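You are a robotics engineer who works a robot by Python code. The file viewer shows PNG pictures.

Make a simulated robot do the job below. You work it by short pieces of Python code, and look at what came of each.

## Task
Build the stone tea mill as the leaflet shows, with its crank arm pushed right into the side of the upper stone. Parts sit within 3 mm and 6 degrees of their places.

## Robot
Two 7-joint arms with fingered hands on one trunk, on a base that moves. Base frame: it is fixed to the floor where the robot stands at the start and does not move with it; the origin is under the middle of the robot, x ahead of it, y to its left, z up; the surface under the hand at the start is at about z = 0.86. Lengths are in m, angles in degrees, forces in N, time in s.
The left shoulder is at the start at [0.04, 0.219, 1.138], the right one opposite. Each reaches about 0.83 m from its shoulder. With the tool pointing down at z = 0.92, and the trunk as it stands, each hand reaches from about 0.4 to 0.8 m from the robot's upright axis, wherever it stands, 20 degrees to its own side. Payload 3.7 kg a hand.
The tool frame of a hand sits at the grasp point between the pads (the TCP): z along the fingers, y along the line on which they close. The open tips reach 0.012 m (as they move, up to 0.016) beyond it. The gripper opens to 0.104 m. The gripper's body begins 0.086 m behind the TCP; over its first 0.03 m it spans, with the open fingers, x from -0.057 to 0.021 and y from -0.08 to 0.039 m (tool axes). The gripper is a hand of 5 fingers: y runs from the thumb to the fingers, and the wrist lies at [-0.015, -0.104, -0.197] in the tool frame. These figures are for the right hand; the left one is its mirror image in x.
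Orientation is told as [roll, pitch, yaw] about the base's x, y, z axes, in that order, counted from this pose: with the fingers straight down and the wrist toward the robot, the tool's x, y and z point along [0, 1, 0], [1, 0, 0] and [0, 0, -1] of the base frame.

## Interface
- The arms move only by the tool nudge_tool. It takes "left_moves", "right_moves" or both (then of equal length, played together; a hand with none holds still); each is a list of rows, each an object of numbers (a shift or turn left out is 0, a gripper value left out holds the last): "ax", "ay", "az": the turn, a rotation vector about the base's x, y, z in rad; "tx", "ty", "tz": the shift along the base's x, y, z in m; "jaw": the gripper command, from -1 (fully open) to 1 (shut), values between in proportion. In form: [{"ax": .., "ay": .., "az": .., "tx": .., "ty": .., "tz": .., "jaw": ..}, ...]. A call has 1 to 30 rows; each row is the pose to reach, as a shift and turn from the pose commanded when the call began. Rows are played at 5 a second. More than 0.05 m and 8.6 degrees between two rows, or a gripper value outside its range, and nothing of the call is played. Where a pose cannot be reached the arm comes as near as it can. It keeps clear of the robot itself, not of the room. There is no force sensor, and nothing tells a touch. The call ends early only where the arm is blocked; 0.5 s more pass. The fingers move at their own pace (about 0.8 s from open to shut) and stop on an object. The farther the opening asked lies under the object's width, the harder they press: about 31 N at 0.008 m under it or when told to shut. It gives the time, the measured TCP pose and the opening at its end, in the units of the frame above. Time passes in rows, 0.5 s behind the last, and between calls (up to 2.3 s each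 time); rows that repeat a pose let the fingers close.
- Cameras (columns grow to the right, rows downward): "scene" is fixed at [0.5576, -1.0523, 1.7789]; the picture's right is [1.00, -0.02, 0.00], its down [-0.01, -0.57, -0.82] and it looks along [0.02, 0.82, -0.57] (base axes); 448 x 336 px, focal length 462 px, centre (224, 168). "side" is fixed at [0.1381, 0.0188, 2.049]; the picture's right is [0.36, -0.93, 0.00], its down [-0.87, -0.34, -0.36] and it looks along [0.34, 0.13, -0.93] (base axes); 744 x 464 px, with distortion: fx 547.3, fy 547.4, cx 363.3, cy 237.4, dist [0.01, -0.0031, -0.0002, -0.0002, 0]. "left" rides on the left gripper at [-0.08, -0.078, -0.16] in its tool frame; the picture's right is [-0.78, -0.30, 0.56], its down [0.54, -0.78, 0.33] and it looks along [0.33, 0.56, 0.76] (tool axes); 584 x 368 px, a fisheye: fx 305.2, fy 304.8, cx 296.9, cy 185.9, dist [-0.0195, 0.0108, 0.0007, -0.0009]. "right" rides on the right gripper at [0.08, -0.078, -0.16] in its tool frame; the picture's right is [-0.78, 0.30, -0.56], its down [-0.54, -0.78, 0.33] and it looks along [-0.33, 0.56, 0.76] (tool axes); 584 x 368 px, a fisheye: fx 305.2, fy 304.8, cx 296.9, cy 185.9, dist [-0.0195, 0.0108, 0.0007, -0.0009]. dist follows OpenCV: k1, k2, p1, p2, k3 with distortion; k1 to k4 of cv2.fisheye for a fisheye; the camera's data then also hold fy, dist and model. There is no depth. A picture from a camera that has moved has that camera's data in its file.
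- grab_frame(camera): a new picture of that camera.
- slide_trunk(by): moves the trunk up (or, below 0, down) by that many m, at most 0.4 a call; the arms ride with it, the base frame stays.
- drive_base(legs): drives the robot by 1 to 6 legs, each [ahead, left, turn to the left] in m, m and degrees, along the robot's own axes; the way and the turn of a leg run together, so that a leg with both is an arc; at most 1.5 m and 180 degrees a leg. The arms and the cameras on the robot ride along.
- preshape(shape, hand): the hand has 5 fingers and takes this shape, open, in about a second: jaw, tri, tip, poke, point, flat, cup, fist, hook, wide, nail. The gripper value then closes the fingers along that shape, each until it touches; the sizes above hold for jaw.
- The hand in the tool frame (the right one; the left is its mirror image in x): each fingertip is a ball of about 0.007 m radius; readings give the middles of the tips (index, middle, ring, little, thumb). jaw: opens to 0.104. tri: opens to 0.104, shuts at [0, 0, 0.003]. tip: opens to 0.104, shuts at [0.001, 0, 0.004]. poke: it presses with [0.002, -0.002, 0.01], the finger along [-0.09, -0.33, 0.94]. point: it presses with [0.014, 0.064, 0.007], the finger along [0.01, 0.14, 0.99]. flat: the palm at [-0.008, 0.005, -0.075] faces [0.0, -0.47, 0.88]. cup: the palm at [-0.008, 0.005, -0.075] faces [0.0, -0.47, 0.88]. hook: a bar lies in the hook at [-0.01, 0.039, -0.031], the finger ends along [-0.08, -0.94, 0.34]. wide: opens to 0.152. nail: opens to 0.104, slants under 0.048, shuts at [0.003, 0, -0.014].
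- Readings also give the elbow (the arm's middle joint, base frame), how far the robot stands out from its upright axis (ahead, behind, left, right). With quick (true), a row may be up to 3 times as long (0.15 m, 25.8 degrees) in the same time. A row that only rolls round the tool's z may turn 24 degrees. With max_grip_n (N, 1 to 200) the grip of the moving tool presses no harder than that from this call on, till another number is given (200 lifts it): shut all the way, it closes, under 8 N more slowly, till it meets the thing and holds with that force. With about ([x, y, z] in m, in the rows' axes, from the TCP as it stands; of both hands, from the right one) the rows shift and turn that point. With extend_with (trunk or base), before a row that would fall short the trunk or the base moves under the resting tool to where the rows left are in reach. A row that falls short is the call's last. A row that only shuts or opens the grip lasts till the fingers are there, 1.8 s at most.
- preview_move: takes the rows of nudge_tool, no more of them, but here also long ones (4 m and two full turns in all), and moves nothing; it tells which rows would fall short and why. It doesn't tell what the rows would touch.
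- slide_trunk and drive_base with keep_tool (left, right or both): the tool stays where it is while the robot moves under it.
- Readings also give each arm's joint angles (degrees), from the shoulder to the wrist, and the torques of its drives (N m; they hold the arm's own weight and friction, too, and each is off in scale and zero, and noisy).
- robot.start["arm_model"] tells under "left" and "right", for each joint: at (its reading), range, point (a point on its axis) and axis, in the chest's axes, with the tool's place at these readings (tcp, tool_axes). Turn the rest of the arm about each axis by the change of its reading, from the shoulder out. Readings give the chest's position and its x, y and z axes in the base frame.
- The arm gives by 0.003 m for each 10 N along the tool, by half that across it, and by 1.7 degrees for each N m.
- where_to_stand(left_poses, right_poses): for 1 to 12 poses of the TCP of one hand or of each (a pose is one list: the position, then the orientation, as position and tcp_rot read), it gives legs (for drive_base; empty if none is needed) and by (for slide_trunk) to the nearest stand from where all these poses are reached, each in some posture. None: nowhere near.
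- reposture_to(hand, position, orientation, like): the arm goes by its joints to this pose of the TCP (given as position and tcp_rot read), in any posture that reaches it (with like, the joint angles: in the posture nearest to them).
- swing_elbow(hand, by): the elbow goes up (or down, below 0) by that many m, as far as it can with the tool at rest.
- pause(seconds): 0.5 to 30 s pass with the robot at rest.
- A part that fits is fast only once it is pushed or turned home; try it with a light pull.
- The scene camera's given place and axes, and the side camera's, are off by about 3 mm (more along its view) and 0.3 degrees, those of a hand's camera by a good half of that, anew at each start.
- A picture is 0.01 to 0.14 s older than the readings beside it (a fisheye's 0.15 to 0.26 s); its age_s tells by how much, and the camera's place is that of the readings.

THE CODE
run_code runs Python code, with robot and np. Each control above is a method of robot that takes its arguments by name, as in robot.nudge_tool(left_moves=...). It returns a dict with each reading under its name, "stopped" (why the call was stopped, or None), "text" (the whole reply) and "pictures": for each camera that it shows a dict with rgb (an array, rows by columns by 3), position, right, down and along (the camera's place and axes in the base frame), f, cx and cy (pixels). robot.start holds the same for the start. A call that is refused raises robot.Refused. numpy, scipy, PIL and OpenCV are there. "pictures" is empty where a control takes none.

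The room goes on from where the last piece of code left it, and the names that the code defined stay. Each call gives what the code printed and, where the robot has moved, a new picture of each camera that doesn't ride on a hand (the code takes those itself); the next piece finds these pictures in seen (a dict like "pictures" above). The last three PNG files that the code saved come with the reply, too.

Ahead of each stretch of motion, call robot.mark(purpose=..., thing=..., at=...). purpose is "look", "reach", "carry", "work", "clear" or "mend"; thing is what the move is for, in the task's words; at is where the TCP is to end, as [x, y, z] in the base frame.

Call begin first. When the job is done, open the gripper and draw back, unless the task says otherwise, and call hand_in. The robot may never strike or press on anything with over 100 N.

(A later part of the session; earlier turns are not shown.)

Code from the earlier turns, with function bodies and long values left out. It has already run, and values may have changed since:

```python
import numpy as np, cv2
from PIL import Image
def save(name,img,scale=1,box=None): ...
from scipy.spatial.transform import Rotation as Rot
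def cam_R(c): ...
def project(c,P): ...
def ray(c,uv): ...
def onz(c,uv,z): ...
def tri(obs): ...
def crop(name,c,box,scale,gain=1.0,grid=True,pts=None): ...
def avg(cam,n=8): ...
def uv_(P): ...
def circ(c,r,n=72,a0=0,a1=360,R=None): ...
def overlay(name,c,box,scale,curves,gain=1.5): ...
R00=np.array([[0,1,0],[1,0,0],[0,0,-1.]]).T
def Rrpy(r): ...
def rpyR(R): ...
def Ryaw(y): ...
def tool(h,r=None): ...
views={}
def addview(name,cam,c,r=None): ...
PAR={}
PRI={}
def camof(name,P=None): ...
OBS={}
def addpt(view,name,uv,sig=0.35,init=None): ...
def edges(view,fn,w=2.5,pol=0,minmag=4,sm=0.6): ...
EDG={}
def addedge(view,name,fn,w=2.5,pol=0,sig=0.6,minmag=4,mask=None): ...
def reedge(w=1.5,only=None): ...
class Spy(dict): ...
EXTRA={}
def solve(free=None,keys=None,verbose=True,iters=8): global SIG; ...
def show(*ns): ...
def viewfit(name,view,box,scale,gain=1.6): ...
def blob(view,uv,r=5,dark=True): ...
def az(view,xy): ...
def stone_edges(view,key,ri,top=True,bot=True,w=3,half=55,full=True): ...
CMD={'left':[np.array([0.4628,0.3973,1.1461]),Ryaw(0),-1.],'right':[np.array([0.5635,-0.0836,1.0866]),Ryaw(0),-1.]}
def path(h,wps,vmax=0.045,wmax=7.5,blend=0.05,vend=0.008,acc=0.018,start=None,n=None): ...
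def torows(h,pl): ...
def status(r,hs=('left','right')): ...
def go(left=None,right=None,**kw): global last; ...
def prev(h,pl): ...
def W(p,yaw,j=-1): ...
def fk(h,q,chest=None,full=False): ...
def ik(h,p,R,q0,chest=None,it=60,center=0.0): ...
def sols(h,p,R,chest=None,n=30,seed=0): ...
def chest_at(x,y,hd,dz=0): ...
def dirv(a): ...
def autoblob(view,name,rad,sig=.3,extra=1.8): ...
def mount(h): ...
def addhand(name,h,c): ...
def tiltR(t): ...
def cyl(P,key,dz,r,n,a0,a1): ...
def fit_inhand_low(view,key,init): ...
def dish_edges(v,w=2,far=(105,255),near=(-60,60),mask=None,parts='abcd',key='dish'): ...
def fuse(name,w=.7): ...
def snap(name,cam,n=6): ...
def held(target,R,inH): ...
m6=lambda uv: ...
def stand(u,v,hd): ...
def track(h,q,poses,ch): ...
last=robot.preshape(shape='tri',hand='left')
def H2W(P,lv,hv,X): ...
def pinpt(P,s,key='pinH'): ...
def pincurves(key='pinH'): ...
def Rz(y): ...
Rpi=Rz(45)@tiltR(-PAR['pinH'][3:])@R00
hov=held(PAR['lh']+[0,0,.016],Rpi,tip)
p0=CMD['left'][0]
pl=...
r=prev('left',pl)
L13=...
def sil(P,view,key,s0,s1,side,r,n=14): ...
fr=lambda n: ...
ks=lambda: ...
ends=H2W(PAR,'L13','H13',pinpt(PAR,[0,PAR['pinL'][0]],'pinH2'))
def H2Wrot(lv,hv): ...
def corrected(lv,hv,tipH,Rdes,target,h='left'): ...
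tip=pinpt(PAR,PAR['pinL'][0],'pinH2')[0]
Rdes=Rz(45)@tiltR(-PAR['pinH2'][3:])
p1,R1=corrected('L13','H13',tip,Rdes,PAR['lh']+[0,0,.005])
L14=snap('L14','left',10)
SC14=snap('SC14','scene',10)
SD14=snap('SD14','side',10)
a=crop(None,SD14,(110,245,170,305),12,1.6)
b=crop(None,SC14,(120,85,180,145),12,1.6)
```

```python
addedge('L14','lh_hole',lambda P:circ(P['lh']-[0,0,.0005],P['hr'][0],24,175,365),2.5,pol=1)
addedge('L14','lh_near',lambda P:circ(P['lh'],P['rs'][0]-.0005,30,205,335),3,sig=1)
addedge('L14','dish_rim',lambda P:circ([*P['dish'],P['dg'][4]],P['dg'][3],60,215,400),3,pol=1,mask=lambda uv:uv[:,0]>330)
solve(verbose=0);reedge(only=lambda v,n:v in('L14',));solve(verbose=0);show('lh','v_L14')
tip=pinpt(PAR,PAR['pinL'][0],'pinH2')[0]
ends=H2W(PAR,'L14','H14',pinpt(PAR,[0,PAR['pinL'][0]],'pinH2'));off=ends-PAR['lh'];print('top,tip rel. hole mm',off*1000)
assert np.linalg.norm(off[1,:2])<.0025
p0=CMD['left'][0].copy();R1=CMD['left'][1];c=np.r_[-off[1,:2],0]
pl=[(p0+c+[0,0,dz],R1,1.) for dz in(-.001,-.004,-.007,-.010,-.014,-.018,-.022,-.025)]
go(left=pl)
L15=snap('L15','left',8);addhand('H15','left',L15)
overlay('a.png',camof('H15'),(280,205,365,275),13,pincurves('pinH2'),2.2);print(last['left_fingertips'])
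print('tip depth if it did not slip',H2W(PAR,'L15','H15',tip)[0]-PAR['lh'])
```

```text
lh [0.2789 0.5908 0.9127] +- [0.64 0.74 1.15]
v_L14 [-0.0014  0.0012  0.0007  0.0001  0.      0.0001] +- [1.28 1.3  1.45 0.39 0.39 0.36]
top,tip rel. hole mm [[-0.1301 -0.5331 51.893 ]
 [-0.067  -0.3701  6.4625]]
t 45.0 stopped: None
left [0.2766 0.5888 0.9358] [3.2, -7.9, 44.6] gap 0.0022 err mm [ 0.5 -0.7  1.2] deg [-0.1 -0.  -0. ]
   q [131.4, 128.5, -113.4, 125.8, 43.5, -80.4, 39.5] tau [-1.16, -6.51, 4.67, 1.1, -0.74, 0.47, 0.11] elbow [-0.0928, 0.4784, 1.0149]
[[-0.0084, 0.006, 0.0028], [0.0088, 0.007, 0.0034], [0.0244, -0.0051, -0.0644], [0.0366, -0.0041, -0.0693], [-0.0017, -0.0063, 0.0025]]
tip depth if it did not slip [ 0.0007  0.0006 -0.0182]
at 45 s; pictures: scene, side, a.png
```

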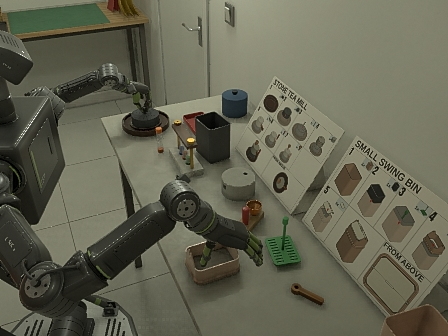

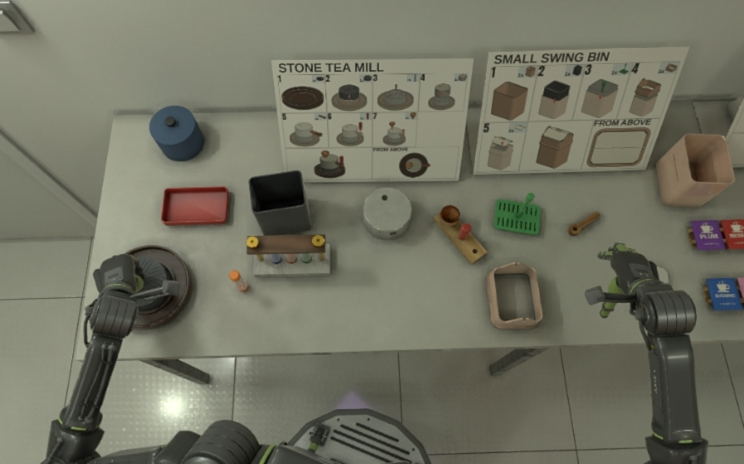

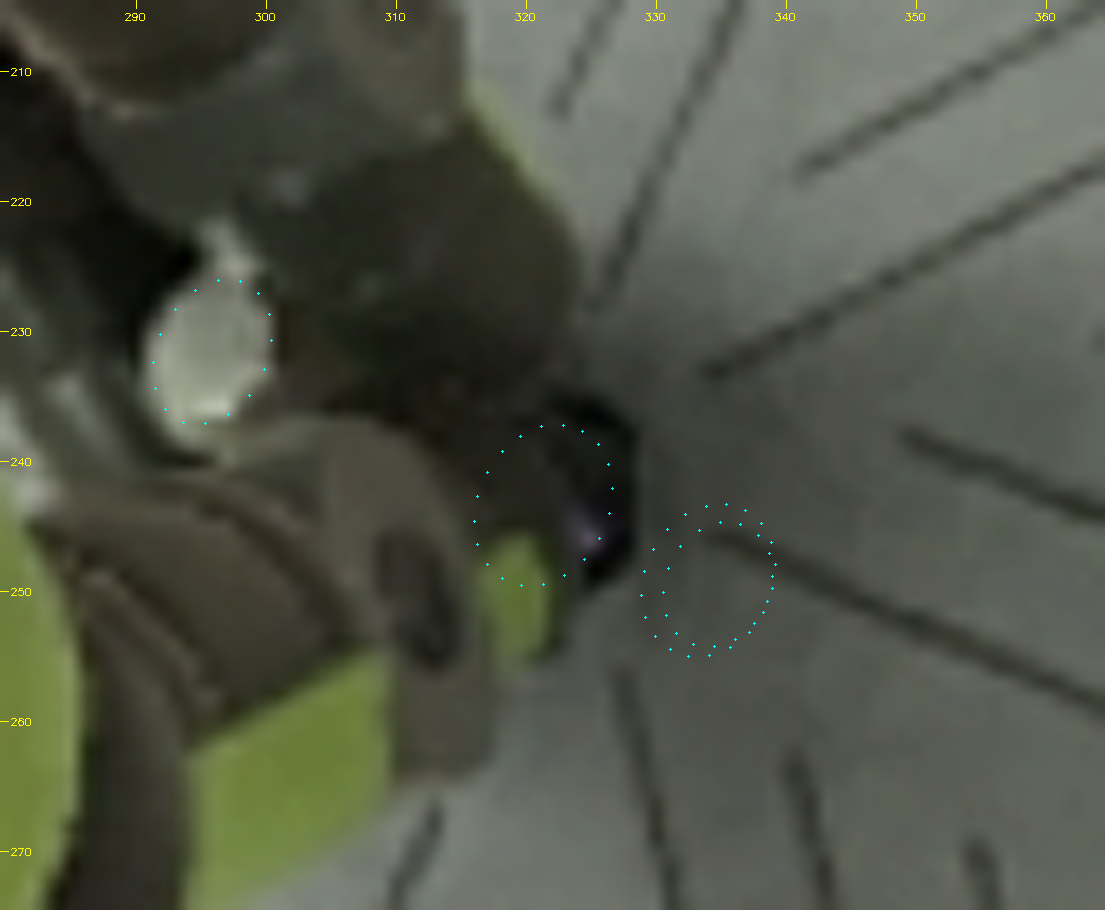

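```python
robot.mark(purpose='work',thing='pin',at=(CMD['left'][0]-[0,0,.008]).tolist())
p0=CMD['left'][0].copy()
go(left=[(p0+[0,0,dz],R1,1.) for dz in(-.003,-.006,-.008)])
L16=snap('L16','left',8);addhand('H16','left',L16)
overlay('a.png',camof('H16'),(280,205,365,275),13,pincurves('pinH2'),2.2);print(last['left_fingertips'])
print('tip depth if it did not slip',H2W(PAR,'L16','H16',tip)[0]-PAR['lh'])
p,R=tool('left');print(np.array(last['left_fingertips'])@R.T+p)
```

```text
t 45.9 stopped: None
left [0.2756 0.5883 0.9332] [3.3, -8.3, 44.6] gap 0.0022 err mm [-0.5 -1.2  6.6] deg [ 0.2 -0.2 -0. ]
   q [131.1, 128.8, -113.9, 125.9, 42.7, -79.5, 39.9] tau [-3.26, -4.38, 1.54, 0.3, 0.39, -0.22, 0.0] elbow [-0.0933, 0.478, 1.0139]
[[-0.0092, 0.0053, 0.003], [0.0088, 0.007, 0.0034], [0.0244, -0.0051, -0.0644], [0.0366, -0.0041, -0.0693], [-0.0027, -0.0051, 0.001]]
tip depth if it did not slip [ 0.0002  0.0001 -0.0208]
[[0.286  0.5859 0.9305]
 [0.2745 0.5999 0.9314]
 [0.2508 0.5928 0.9975]
 [0.2425 0.6014 1.0032]
 [0.274  0.583  0.9313]]
at 46 s; pictures: scene, side, a.png
```

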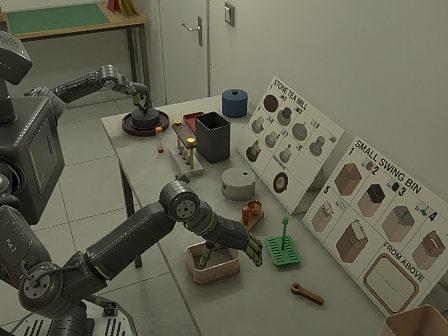

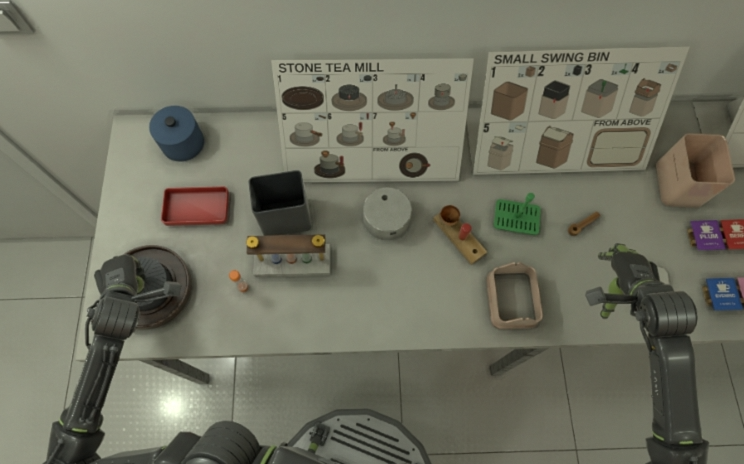

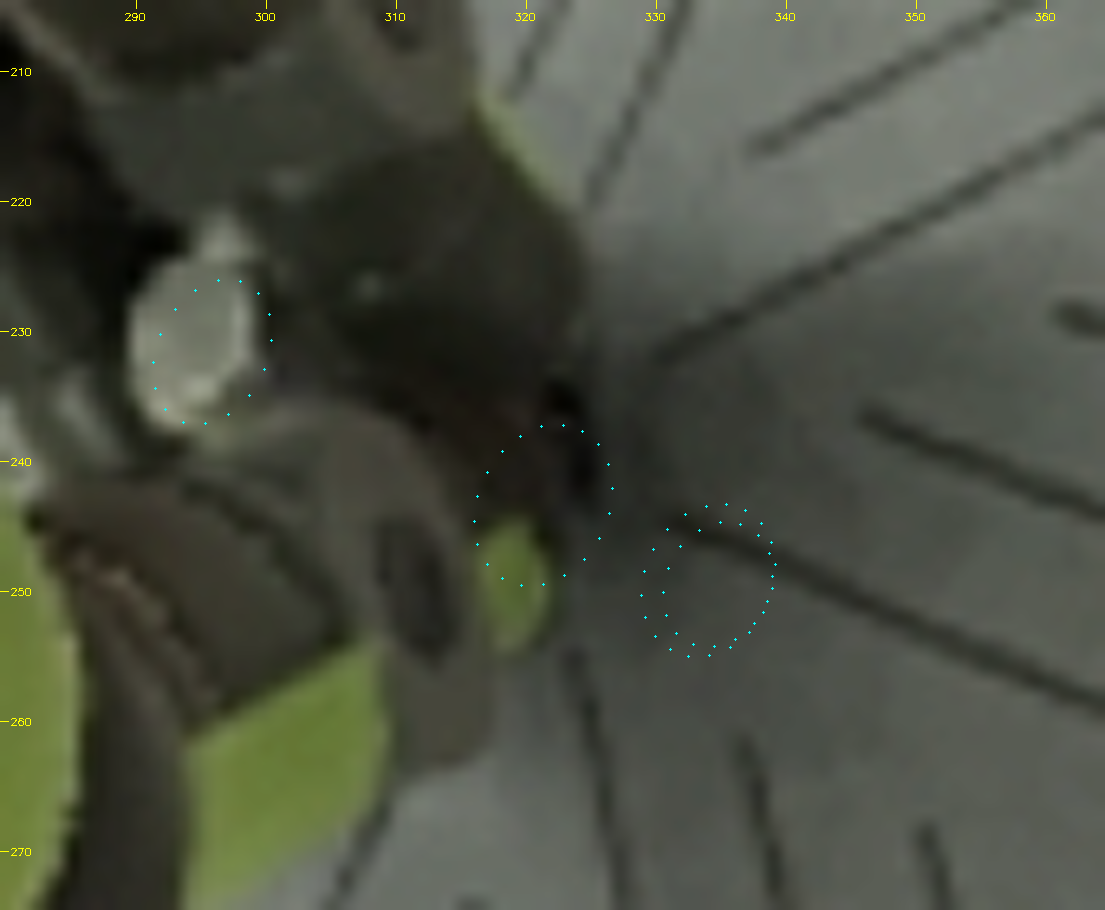

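```python
p0=CMD['left'][0].copy()
go(left=[(p0+[0,0,-.004],R1,1.)])
L17=snap('L17','left',4);addhand('H17','left',L17)
overlay('a.png',camof('H17'),(280,205,365,275),10,pincurves('pinH2'),2.2)
robot.mark(purpose='clear',thing='pin',at=[.285,.575,1.0])
p1=p0+[0,0,.004]
pl=[(p0+[0,0,.001],R1,1.),(p1,R1,1.),(p1,R1,.45)]+path('left',[(p1+[0,0,.035],None,.3),(p1+[.008,-.012,.07],Ryaw(40),-.2)],start=[p1,R1,.45],vmax=.03,acc=.01)
go(left=pl)
L18=snap('L18','left',8);SC18=snap('SC18','scene',8);SD18=snap('SD18','side',8)
overlay('b.png',camof('L18'),(280,190,400,310),9,[circ(PAR['lh']+[0,0,.025],.004,16),circ(PAR['lh'],.0053,16)],2.0)
```

```text
t 46.3 stopped: None
left [0.2762 0.5869 0.9312] [3.1, -8.5, 44.6] gap 0.0023 err mm [ 0.1 -2.6  8.6] deg [ 0.2 -0.5 -0. ]
   q [131.0, 129.0, -114.5, 125.9, 42.2, -78.9, 40.2] tau [-3.43, -3.93, 0.23, 0.52, 0.71, -0.32, 0.06] elbow [-0.0973, 0.4755, 1.0089]
t 49.1 stopped: None
left [0.2846 0.5766 1.0013] [0.0, 0.1, 39.8] gap 0.0613 err mm [ 0.5 -0.9  0.7] deg [-0.1  0.1 -0.2]
   q [134.0, 118.5, -102.6, 119.1, 61.5, -93.2, 33.7] tau [0.68, -8.0, 4.45, 1.26, -0.55, 0.8, 0.14] elbow [-0.0523, 0.5056, 1.0438]
at 49 s; pictures: scene, side, a.png, b.png
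```

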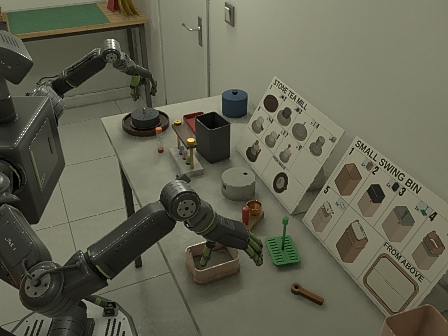

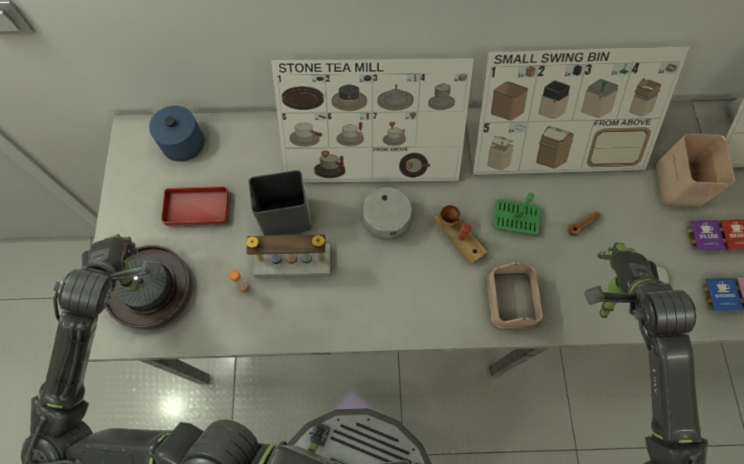

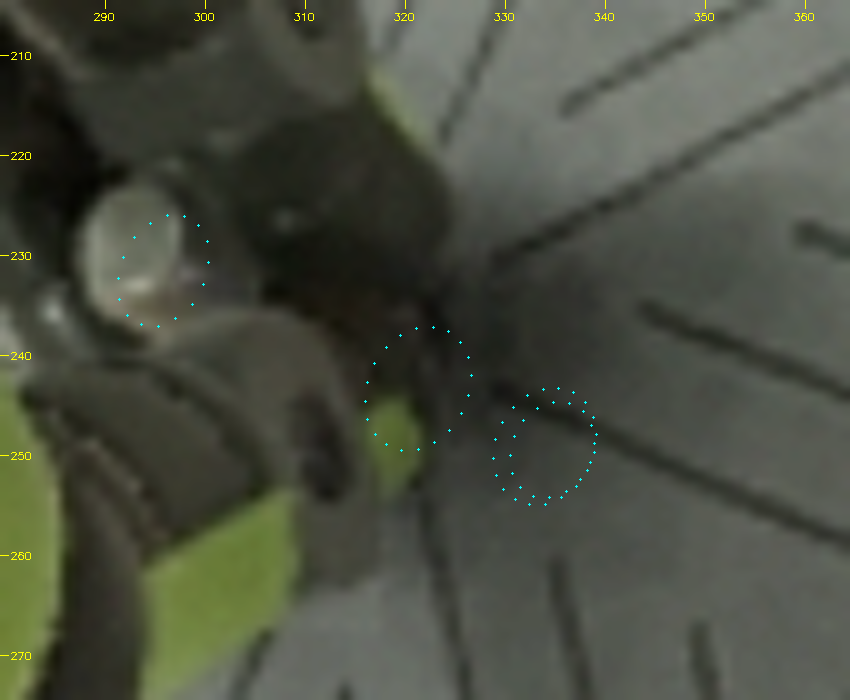

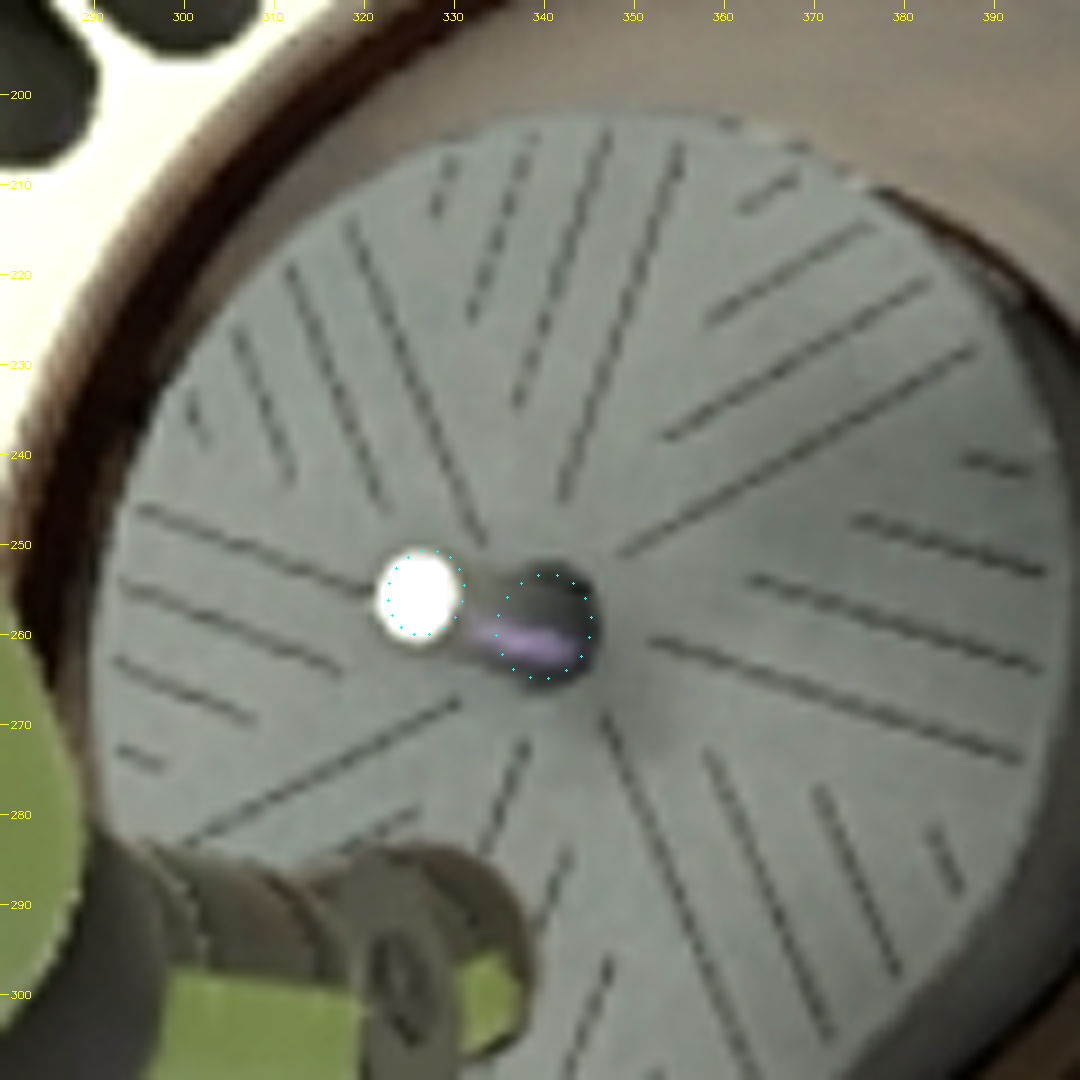

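```python
b=blob('L18',(325.8,255.7),6.5,dark=False);print(b);addpt('L18','pt2',b,.3,PAR['lh']+[0,0,.025])
b=blob('SD18',project(camof('SD18'),PAR['lh']+[0,0,.025])[0],3.5,dark=False);print(b);addpt('SD18','pt2',b,.4)
addedge('L18','lh_hole',lambda P:circ(P['lh']-[0,0,.0005],P['hr'][0],24,185,355),2,pol=1)
addedge('L18','lh_far',lambda P:circ(P['lh'],P['rs'][0],40,10,150),3)
addedge('L18','lh_near',lambda P:circ(P['lh'],P['rs'][0]-.0005,30,215,335),3,sig=1)
addedge('L18','dish_rim',lambda P:circ([*P['dish'],P['dg'][4]],P['dg'][3],60,215,480),3,pol=1,mask=lambda uv:(uv[:,0]>350)|(uv[:,1]<250))
addedge('SD18','dish_rimfar',lambda P:circ([*P['dish'],P['dg'][4]],P['dg'][3],20,-20,40),2,pol=1)
solve(verbose=0);reedge(only=lambda v,n:v in('L18',));solve(verbose=0);show('lh','pt2','dish','v_L18');print((PAR['pt2']-PAR['lh'])*1000)
a=crop(None,SD18,(110,245,170,305),12,1.6,pts=project(camof('SD18'),[PAR['pt2'],PAR['lh']]));b=crop(None,SC18,(125,95,165,135),18,1.6,pts=project(camof('SC18'),[PAR['lh']+[0,0,z] for z in(0,.02,.025,.03)]))
Image.fromarray(np.hstack([a,b])).save('b.png')
img=views['L1']['c']['rgb'][247:272,405:430].astype(float).mean(2);save('a.png',np.clip(img*9,0,255).astype(np.uint8),30)
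```

```text
[325.8108 255.7848]
[135.3375 277.5287]
lh [0.2788 0.5909 0.9126] +- [0.63 0.71 1.14]
pt2 [0.2786 0.5904 0.941 ] +- [0.71 4.22 7.46]
dish [0.2788 0.5915] +- [0.63 0.75]
v_L18 [ 0.0004 -0.0002 -0.0001 -0.0003 -0.0002  0.0002] +- [1.23 1.22 1.45 0.4  0.4  0.34]
[-0.2883 -0.5247 28.3896]
at 49 s; pictures: b.png, a.png
```

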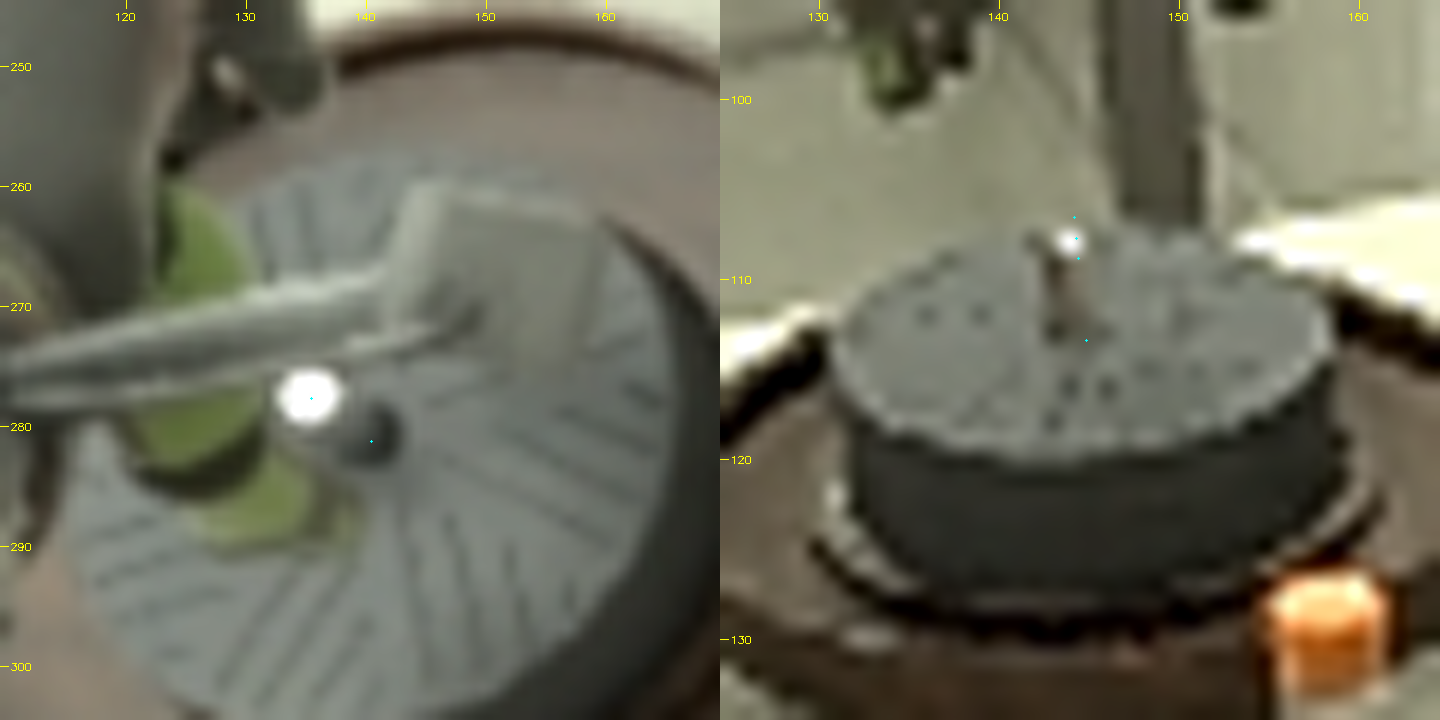

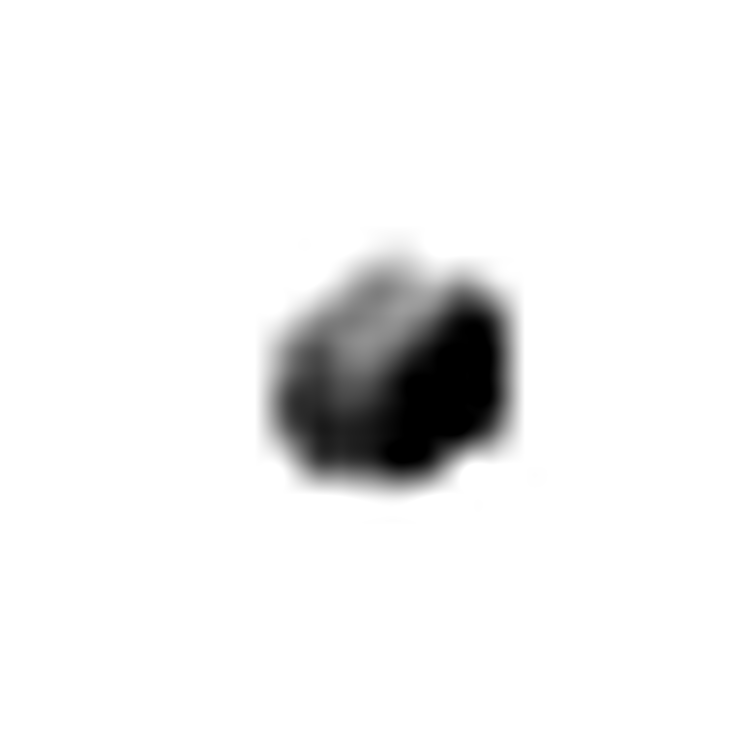

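```python
show('us','feed','socket','rs','zt')
for k in('feed','socket'): d=PAR[k]-PAR['us'];print(k,np.degrees(np.arctan2(d[1],d[0]))%360,np.hypot(*d[:2]),d[2])
lb=tri([(camof('SD0'),(459,180.3)),(camof('R0'),(203.3,106.8))])[0];lt=tri([(camof('SD0'),(473.3,57.7)),(camof('SC0'),(344.5,129))])[0];print('leaflet',uv_(np.array([lb,lt])),uv_(PAR['us']))
us=PAR['us'].copy();Ru=Ryaw(63)
gu=held([us[0],us[1],us[2]-.024],Ru,[0,.0065,0]);print(gu)
p0=CMD['left'][0]
plU=path('left',[([p0[0]+.03,p0[1]-.05,1.08],Ryaw(43),-.8),(gu+[-.03,.03,.19],Ryaw(60),-.8),(gu+[0,0,.085],Ru,-.8)],blend=.07)
prev('left',plU+[(gu+[0,0,.04],Ru,-.8),(gu,Ru,-.8)])
for q,mg,el in sols('left',gu,Ru,n=12): print('  ',np.round(q),round(mg),np.round(el,2))
```

```text
us [0.6297 0.1537 0.9141] +- [0.69 0.66 1.18]
feed [0.6537 0.1689 0.9156] +- [0.71 0.7  1.14]
socket [0.5846 0.1224 0.8988] +- [0.76 0.71 1.25]
rs [0.055  0.0549] +- [0.13 0.16]
zt [0.8605] +- [1.07]
feed 32.393679330940344 0.028384136006843502 0.0014939938021311105
socket 214.70529737578627 0.05491666171493175 -0.01533062270290364
leaflet [[-0.279   0.7316  0.867 ]
 [-0.2811  0.8791  1.1307]] [[-0.1006  0.6404  0.9141]]
[0.6355 0.1507 0.8901]
every row is in reach
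left fingertips at the last pose, as now bent (base frame): [[0.661, 0.18, 0.886], [0.646, 0.188, 0.886], [0.61, 0.155, 0.946], [0.6, 0.159, 0.952], [0.618, 0.115, 0.887]]
   [  94.    9. -110.   55. -111.   89.  -69.] 26 [0.35 0.25 1.15]
   [ 88.  10. -97.  55.  57. -94. 108.] 21 [0.35 0.25 1.12]
   [  58.  -10.  -15.   55.  -30. -104.   70.] 11 [0.31 0.16 0.99]
   [  57.  -21.    6.   55.  128.   97. -118.] 2 [0.3  0.11 1.  ]
at 49 s; pictures: scene, side
```

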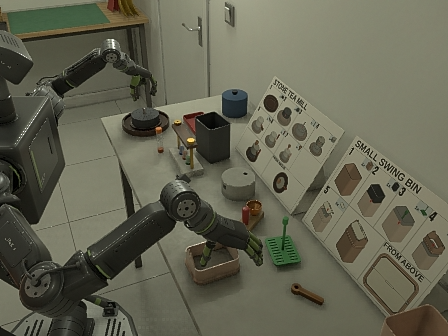

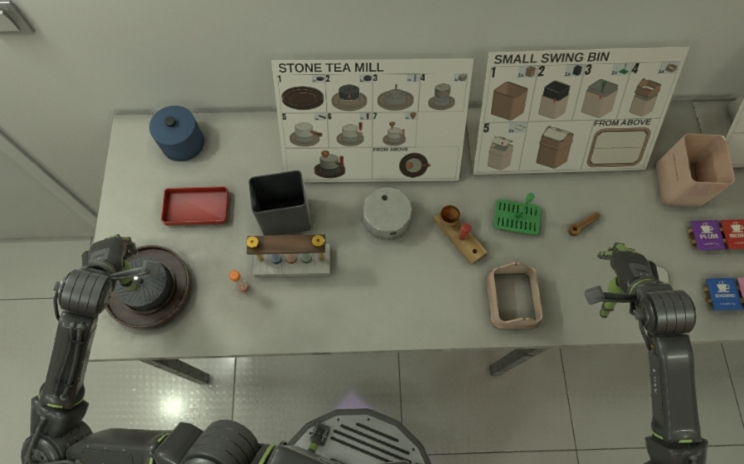

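```python
robot.mark(purpose='reach',thing='upper stone',at=gu.tolist())
last=robot.preshape(shape='wide',hand='left');CMD['left'][2]=-1.
plU=path('left',[([p0[0]+.03,p0[1]-.05,1.08],Ryaw(43),-.85),(gu+[-.03,.03,.19],Ryaw(60),-.85),(gu+[0,0,.085],Ru,-.85)],blend=.07,acc=.014)
go(left=plU,max_grip_n=200)
L19=snap('L19','left',8);SD19=snap('SD19','side',6);SC19=snap('SC19','scene',6)
overlay('a.png',camof('L19'),(180,100,480,368),4,[circ(PAR['us'],.055),circ(PAR['feed'],.006,16),circ([*PAR['us'][:2],.8605],.055)],1.8)
```

```text
t 54.7 stopped: None
left [0.6362 0.1501 0.9758] [-0.1, 0.0, 62.8] gap 0.1407 err mm [ 0.7 -0.6  0.7] deg [-0.  -0.1 -0.2]
   q [102.2, 10.3, -107.8, 57.8, 73.1, -95.0, 108.0] tau [18.22, 1.05, 3.82, -0.8, -0.89, -0.16, 0.11] elbow [0.3487, 0.2586, 1.1965]
at 55 s; pictures: scene, side, a.png
```

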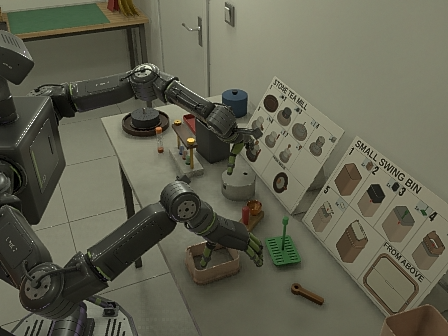

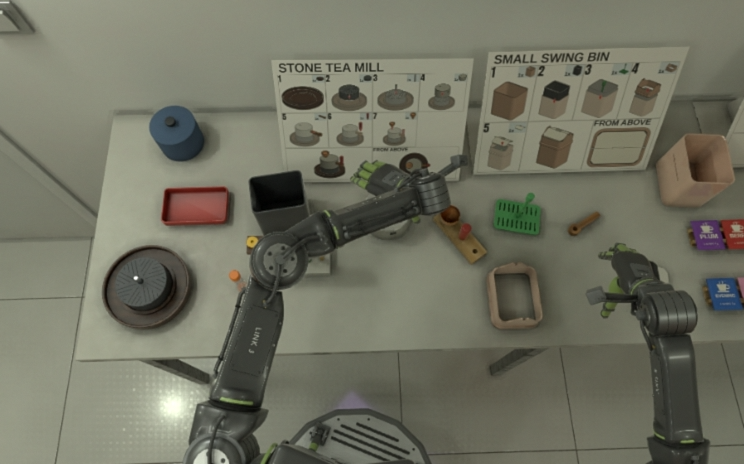

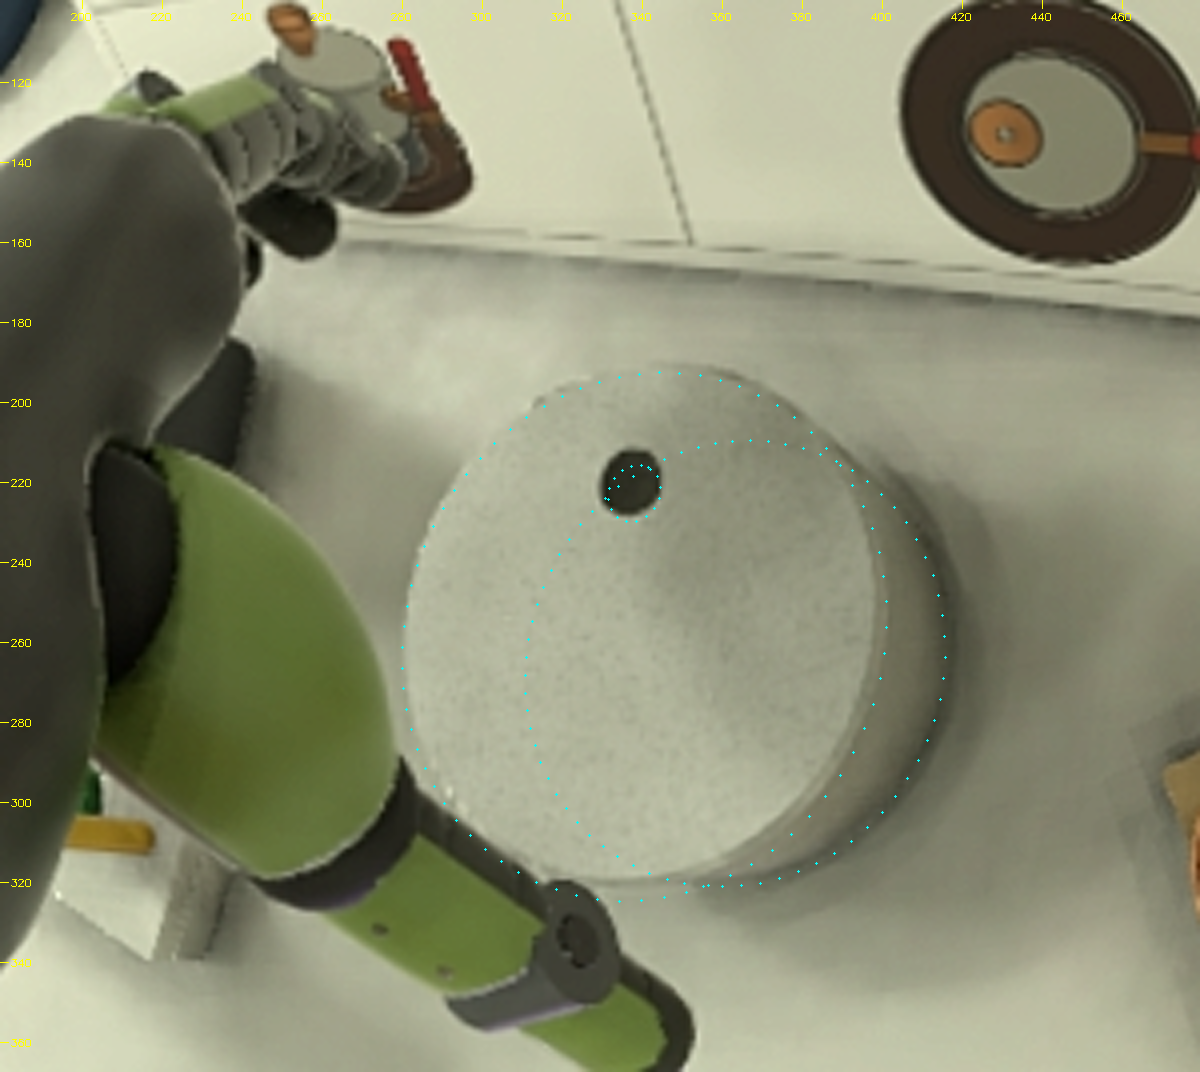

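```python
PAR['uch']=np.array([.002]);PRI['uch']=(np.array([.002]),[.0005])
EXTRA['feedz']=lambda P:np.array([(P['feed'][2]-P['us'][2]-P['uch'][0])/.0004])
for v in('SD0','L0','R0','L1'):
    a=az(v,PAR['us']);addedge(v,'us_topnear',lambda P,a=a:circ(P['us']+[0,0,P['uch'][0]],P['rs'][1]-P['uch'][0],24,a-60,a+60),2,sig=1.2)
for k in [k for k in OBS if k[0]=='H7']: OBS.pop(k);EDG.pop(k,None)
addpt('L19','feed',blob('L19',(337,219.6),10.5),.25)
solve(verbose=0)
a=az('L19',PAR['us'])
addedge('L19','us_topnear',lambda P,a=a:circ(P['us']+[0,0,P['uch'][0]],P['rs'][1]-P['uch'][0],30,a-70,a+60),2,pol=-1,sig=.8,minmag=2)
addedge('L19','us_topfar',lambda P,a=a:circ(P['us'],P['rs'][1],30,a+150,a+235),2,minmag=2,sig=1)
solve(verbose=0);reedge(only=lambda v,n:v=='L19');solve();show('us','feed','socket','uch','lh','c_left','v_L19')
viewfit('a.png','L19',(260,170,440,340),6,1.8)
crop('b.png',L19,(395,85,505,175),11,1.8)
```

```text
res ('L0', 'lowhole') 2 [0.85 0.44]
  res ('L0', 'lowhole_topnear') 14 0.67
  res ('R0', 'us_topnear') 23 0.8
  res ('H5', 'lsH5') 2 [-0.52 -0.68]
  res ('SD9', 'pinfoot') 2 [-0.59  0.51]
  res ('H13', 'pbot') 2 [1.28 0.47]
us [0.6297 0.1551 0.9131] +- [0.48 0.48 1.15]
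feed [0.6535 0.1702 0.9149] +- [0.5  0.5  1.07]
socket [0.5845 0.1236 0.8981] +- [0.68 0.58 1.23]
uch [0.0013] +- [0.34]
lh [0.2777 0.591  0.9124] +- [0.5  0.59 1.12]
c_left [-0.004   0.0036 -0.0015  0.0005  0.0026  0.0014] +- [1.68 1.47 1.34 0.65 0.64 0.84]
v_L19 [-0.001  -0.0002  0.0003 -0.      0.0005 -0.001 ] +- [1.4  1.37 1.48 0.49 0.51 0.52]
at 55 s; pictures: a.png, b.png
```

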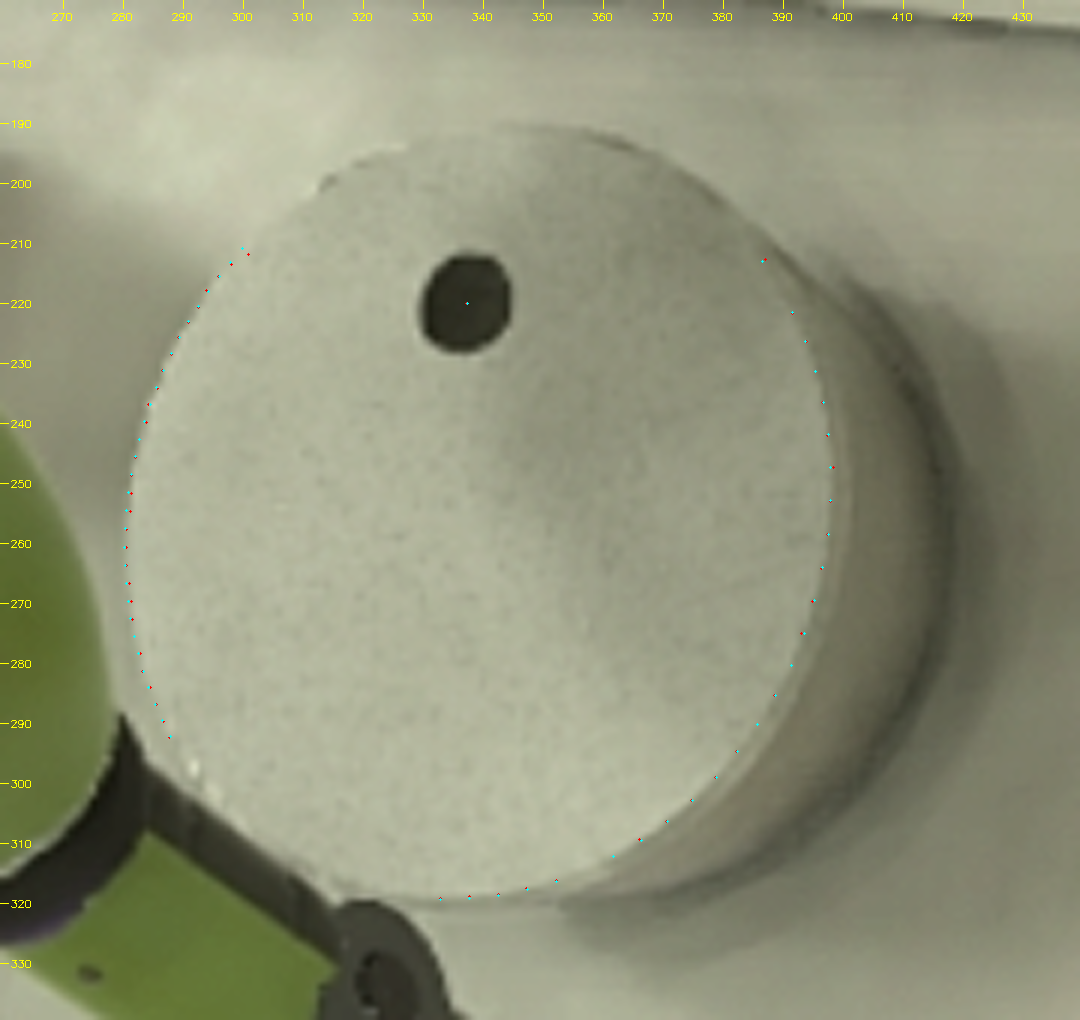

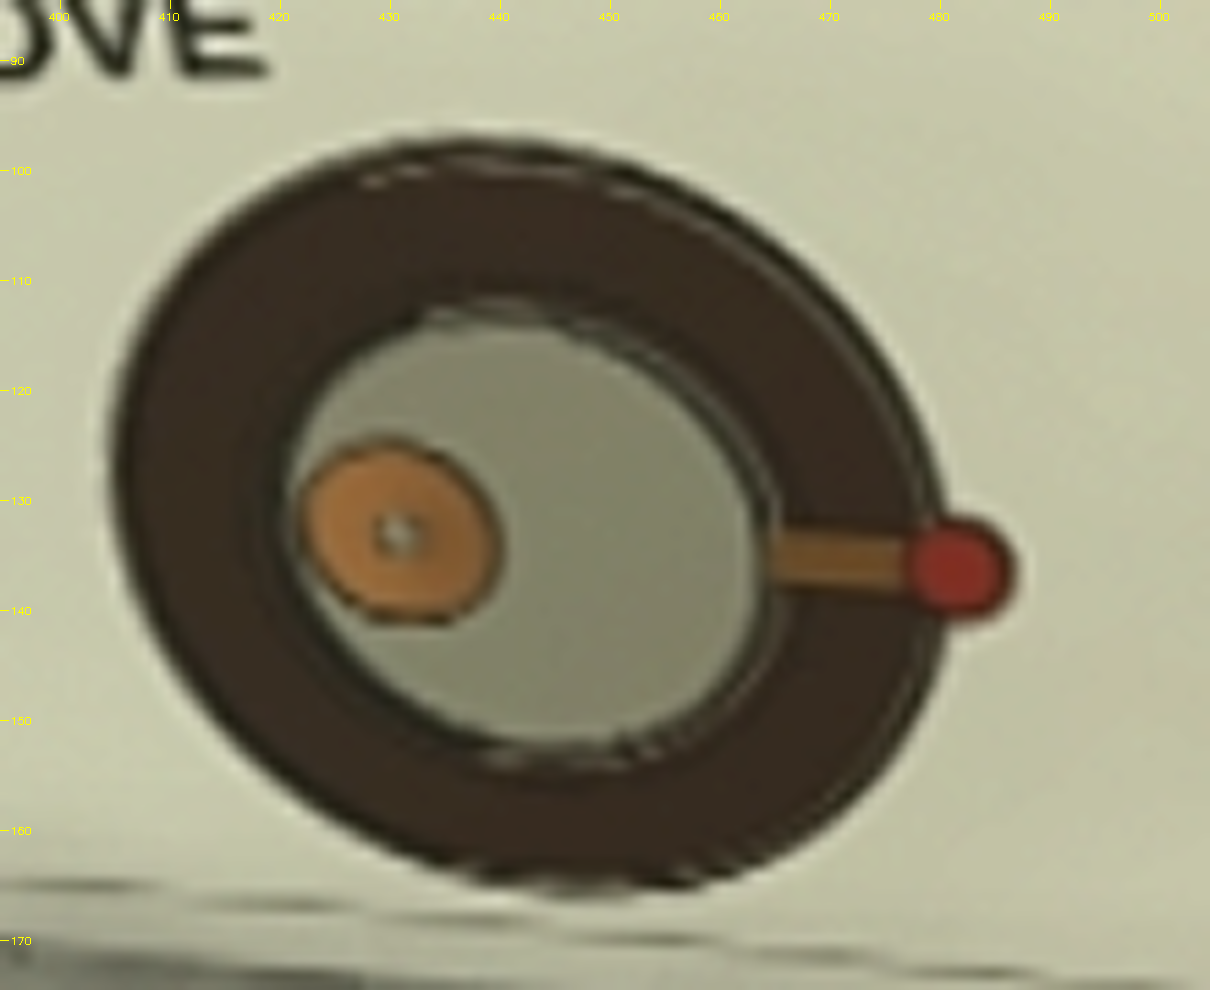

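```python
us=PAR['us'].copy();ztop=PAR['feed'][2]
gu=held([us[0],us[1],ztop-.023],Ru,[0.001,.0065,0])+[-.0005,.0005,-.0005]
go(left=path('left',[(gu+[0,0,.04],),(gu,)],vmax=.03,vend=.004,acc=.009))
L20=snap('L20','left',6)
uv=project(camof('L20'),PAR['feed'])[0];b=blob('L20',uv,14);print(uv,b)
if np.linalg.norm(b-uv)<5:
    addpt('L20','feed',b,.3)
    go(left=[(gu,Ru,1.)]);print(last['left_fingertips'])
    L21=snap('L21','left',6)
    a=crop(None,L20,(200,130,420,360),3,1.8);b=crop(None,L21,(200,130,420,360),3,1.8)
    Image.fromarray(np.hstack([a,b])).save('a.png')
    crop('s.png',avg('scene',6),(200,130,280,210),11,1.6)
```

```text
t 56.2 stopped: None
left [0.6334 0.1519 0.8904] [-0.1, 0.0, 62.7] gap 0.1407 err mm [-1.2  0.2 -1. ] deg [-0.  -0.1 -0.3]
   q [95.2, 10.0, -111.3, 58.4, 70.4, -88.9, 113.2] tau [18.18, 1.19, 3.55, -0.71, -0.93, -0.31, 0.17] elbow [0.354, 0.2553, 1.1598]
[278.9031 184.8046] [281.4241 187.8206]
t 57.7 stopped: None
left [0.6345 0.1525 0.8914] [-0.1, -0.1, 62.8] gap 0.1269 err mm [-0.1  0.8 -0. ] deg [ 0.  -0.1 -0.2]
   q [95.3, 10.0, -111.3, 58.2, 70.3, -88.9, 113.1] tau [17.4, -0.44, 3.8, -0.94, -0.49, -0.19, 0.08] elbow [0.354, 0.2553, 1.1598]
[[-0.0055, 0.0662, -0.0022], [0.0103, 0.06, 0.0025], [0.027, 0.0591, 0.0003], [0.0426, 0.0562, -0.0189], [0.0, -0.0781, -0.0094]]
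at 58 s; pictures: scene, side, a.png, s.png
```

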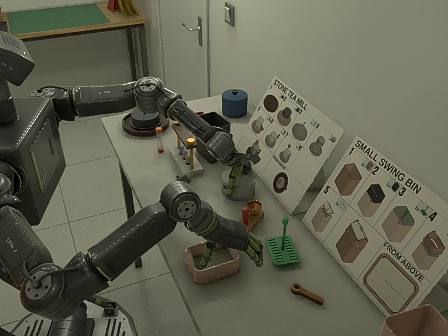

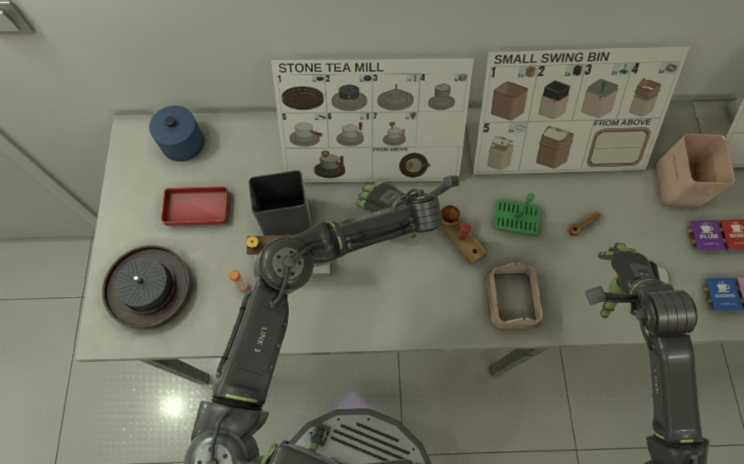

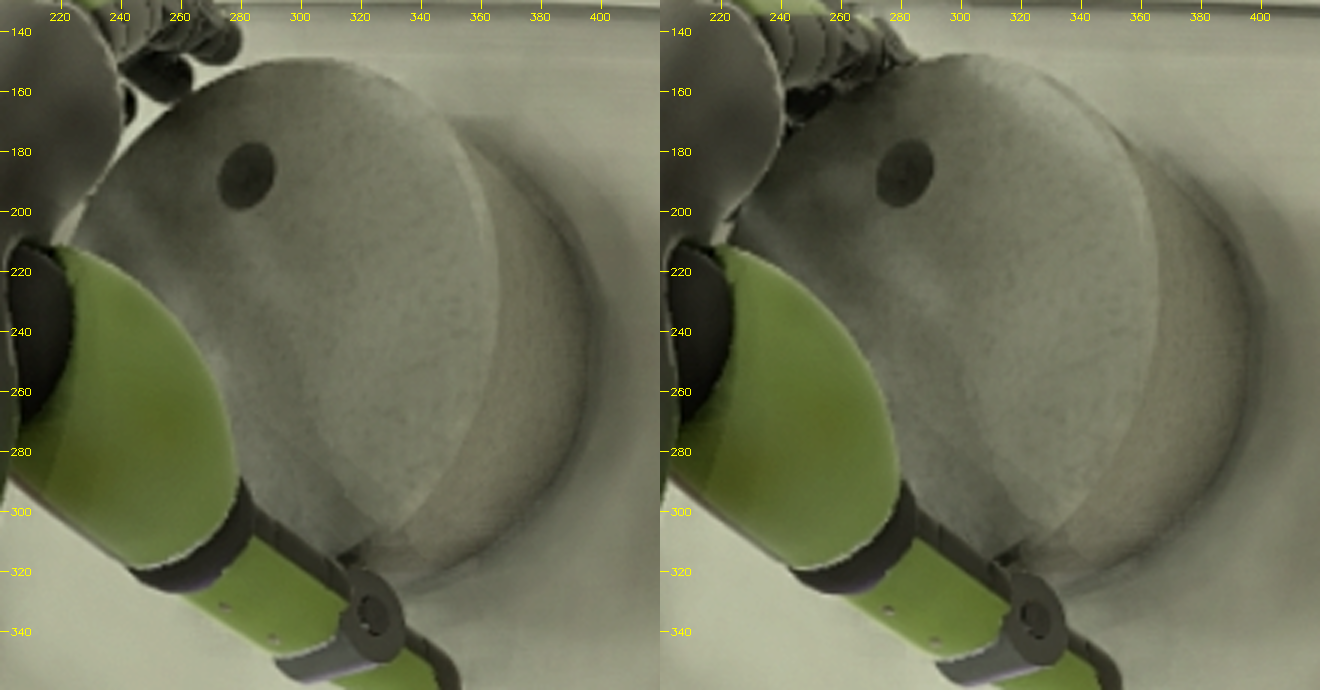

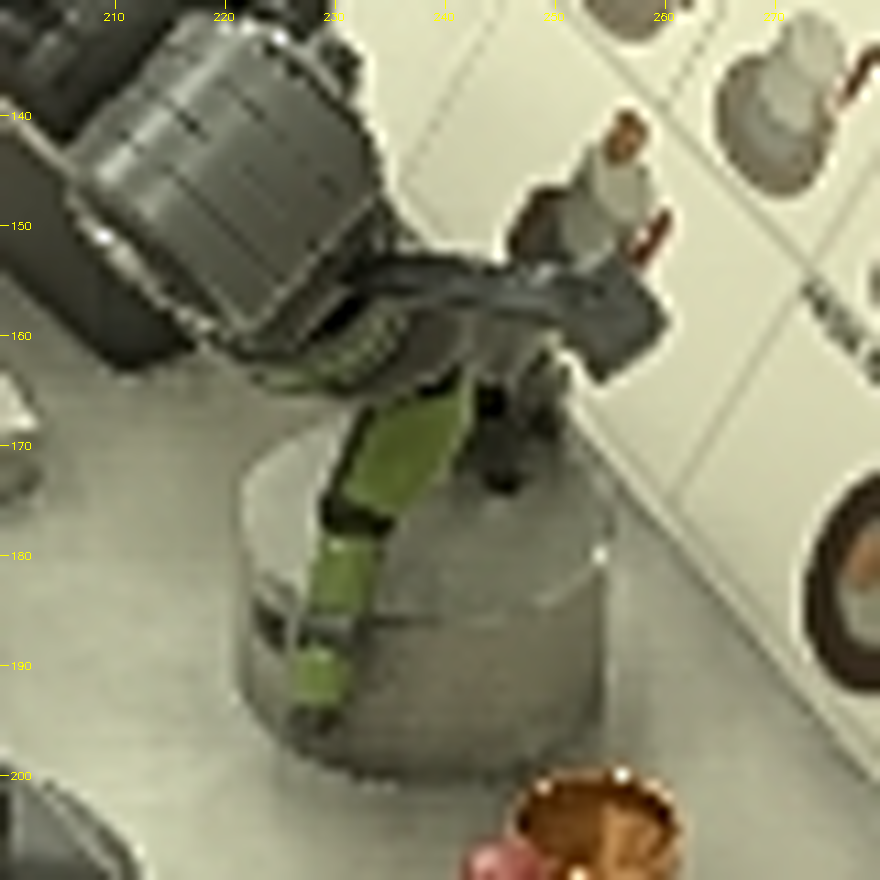

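```python
robot.mark(purpose='mend',thing='upper stone',at=(gu+[0,0,.008]).tolist())
f2=onz(camof('L20'),[blob('L20',(281.4,187.8),14)],PAR['feed'][2])[0];OBS.pop(('L20','feed'));sh=f2-PAR['feed'];print('stone shift',sh)
g2=gu+[sh[0]*.5,sh[1]*.5,.0085]
go(left=[(gu+[0,0,.001],Ru,-.95),(gu+[0,0,.005],Ru,-.95),(g2,Ru,-.95),(g2,Ru,-.9),(g2,Ru,1.)]);print(last['left_fingertips'])
L21=snap('L21','left',6)
crop('a.png',L21,(200,130,420,360),4,1.8)
crop('s.png',avg('scene',6),(200,130,280,210),11,1.6)
```

```text
stone shift [-0.0005 -0.0031  0.    ]
t 61.1 stopped: None
left [0.6347 0.152  0.9024] [-0.4, -0.7, 62.7] gap 0.1064 err mm [0.4 1.8 2.5] deg [ 0.4 -0.7 -0.3]
   q [96.1, 10.0, -110.9, 58.6, 70.1, -89.7, 112.9] tau [15.82, -2.2, 4.09, 0.4, 0.57, 0.38, 0.09] elbow [0.356, 0.2546, 1.1613]
[[-0.0066, 0.0634, 0.0016], [0.0111, 0.0571, 0.003], [0.0284, 0.055, 0.0003], [0.0438, 0.0512, -0.016], [-0.0004, -0.0603, 0.0002]]
at 61 s; pictures: scene, side, a.png, s.png
```

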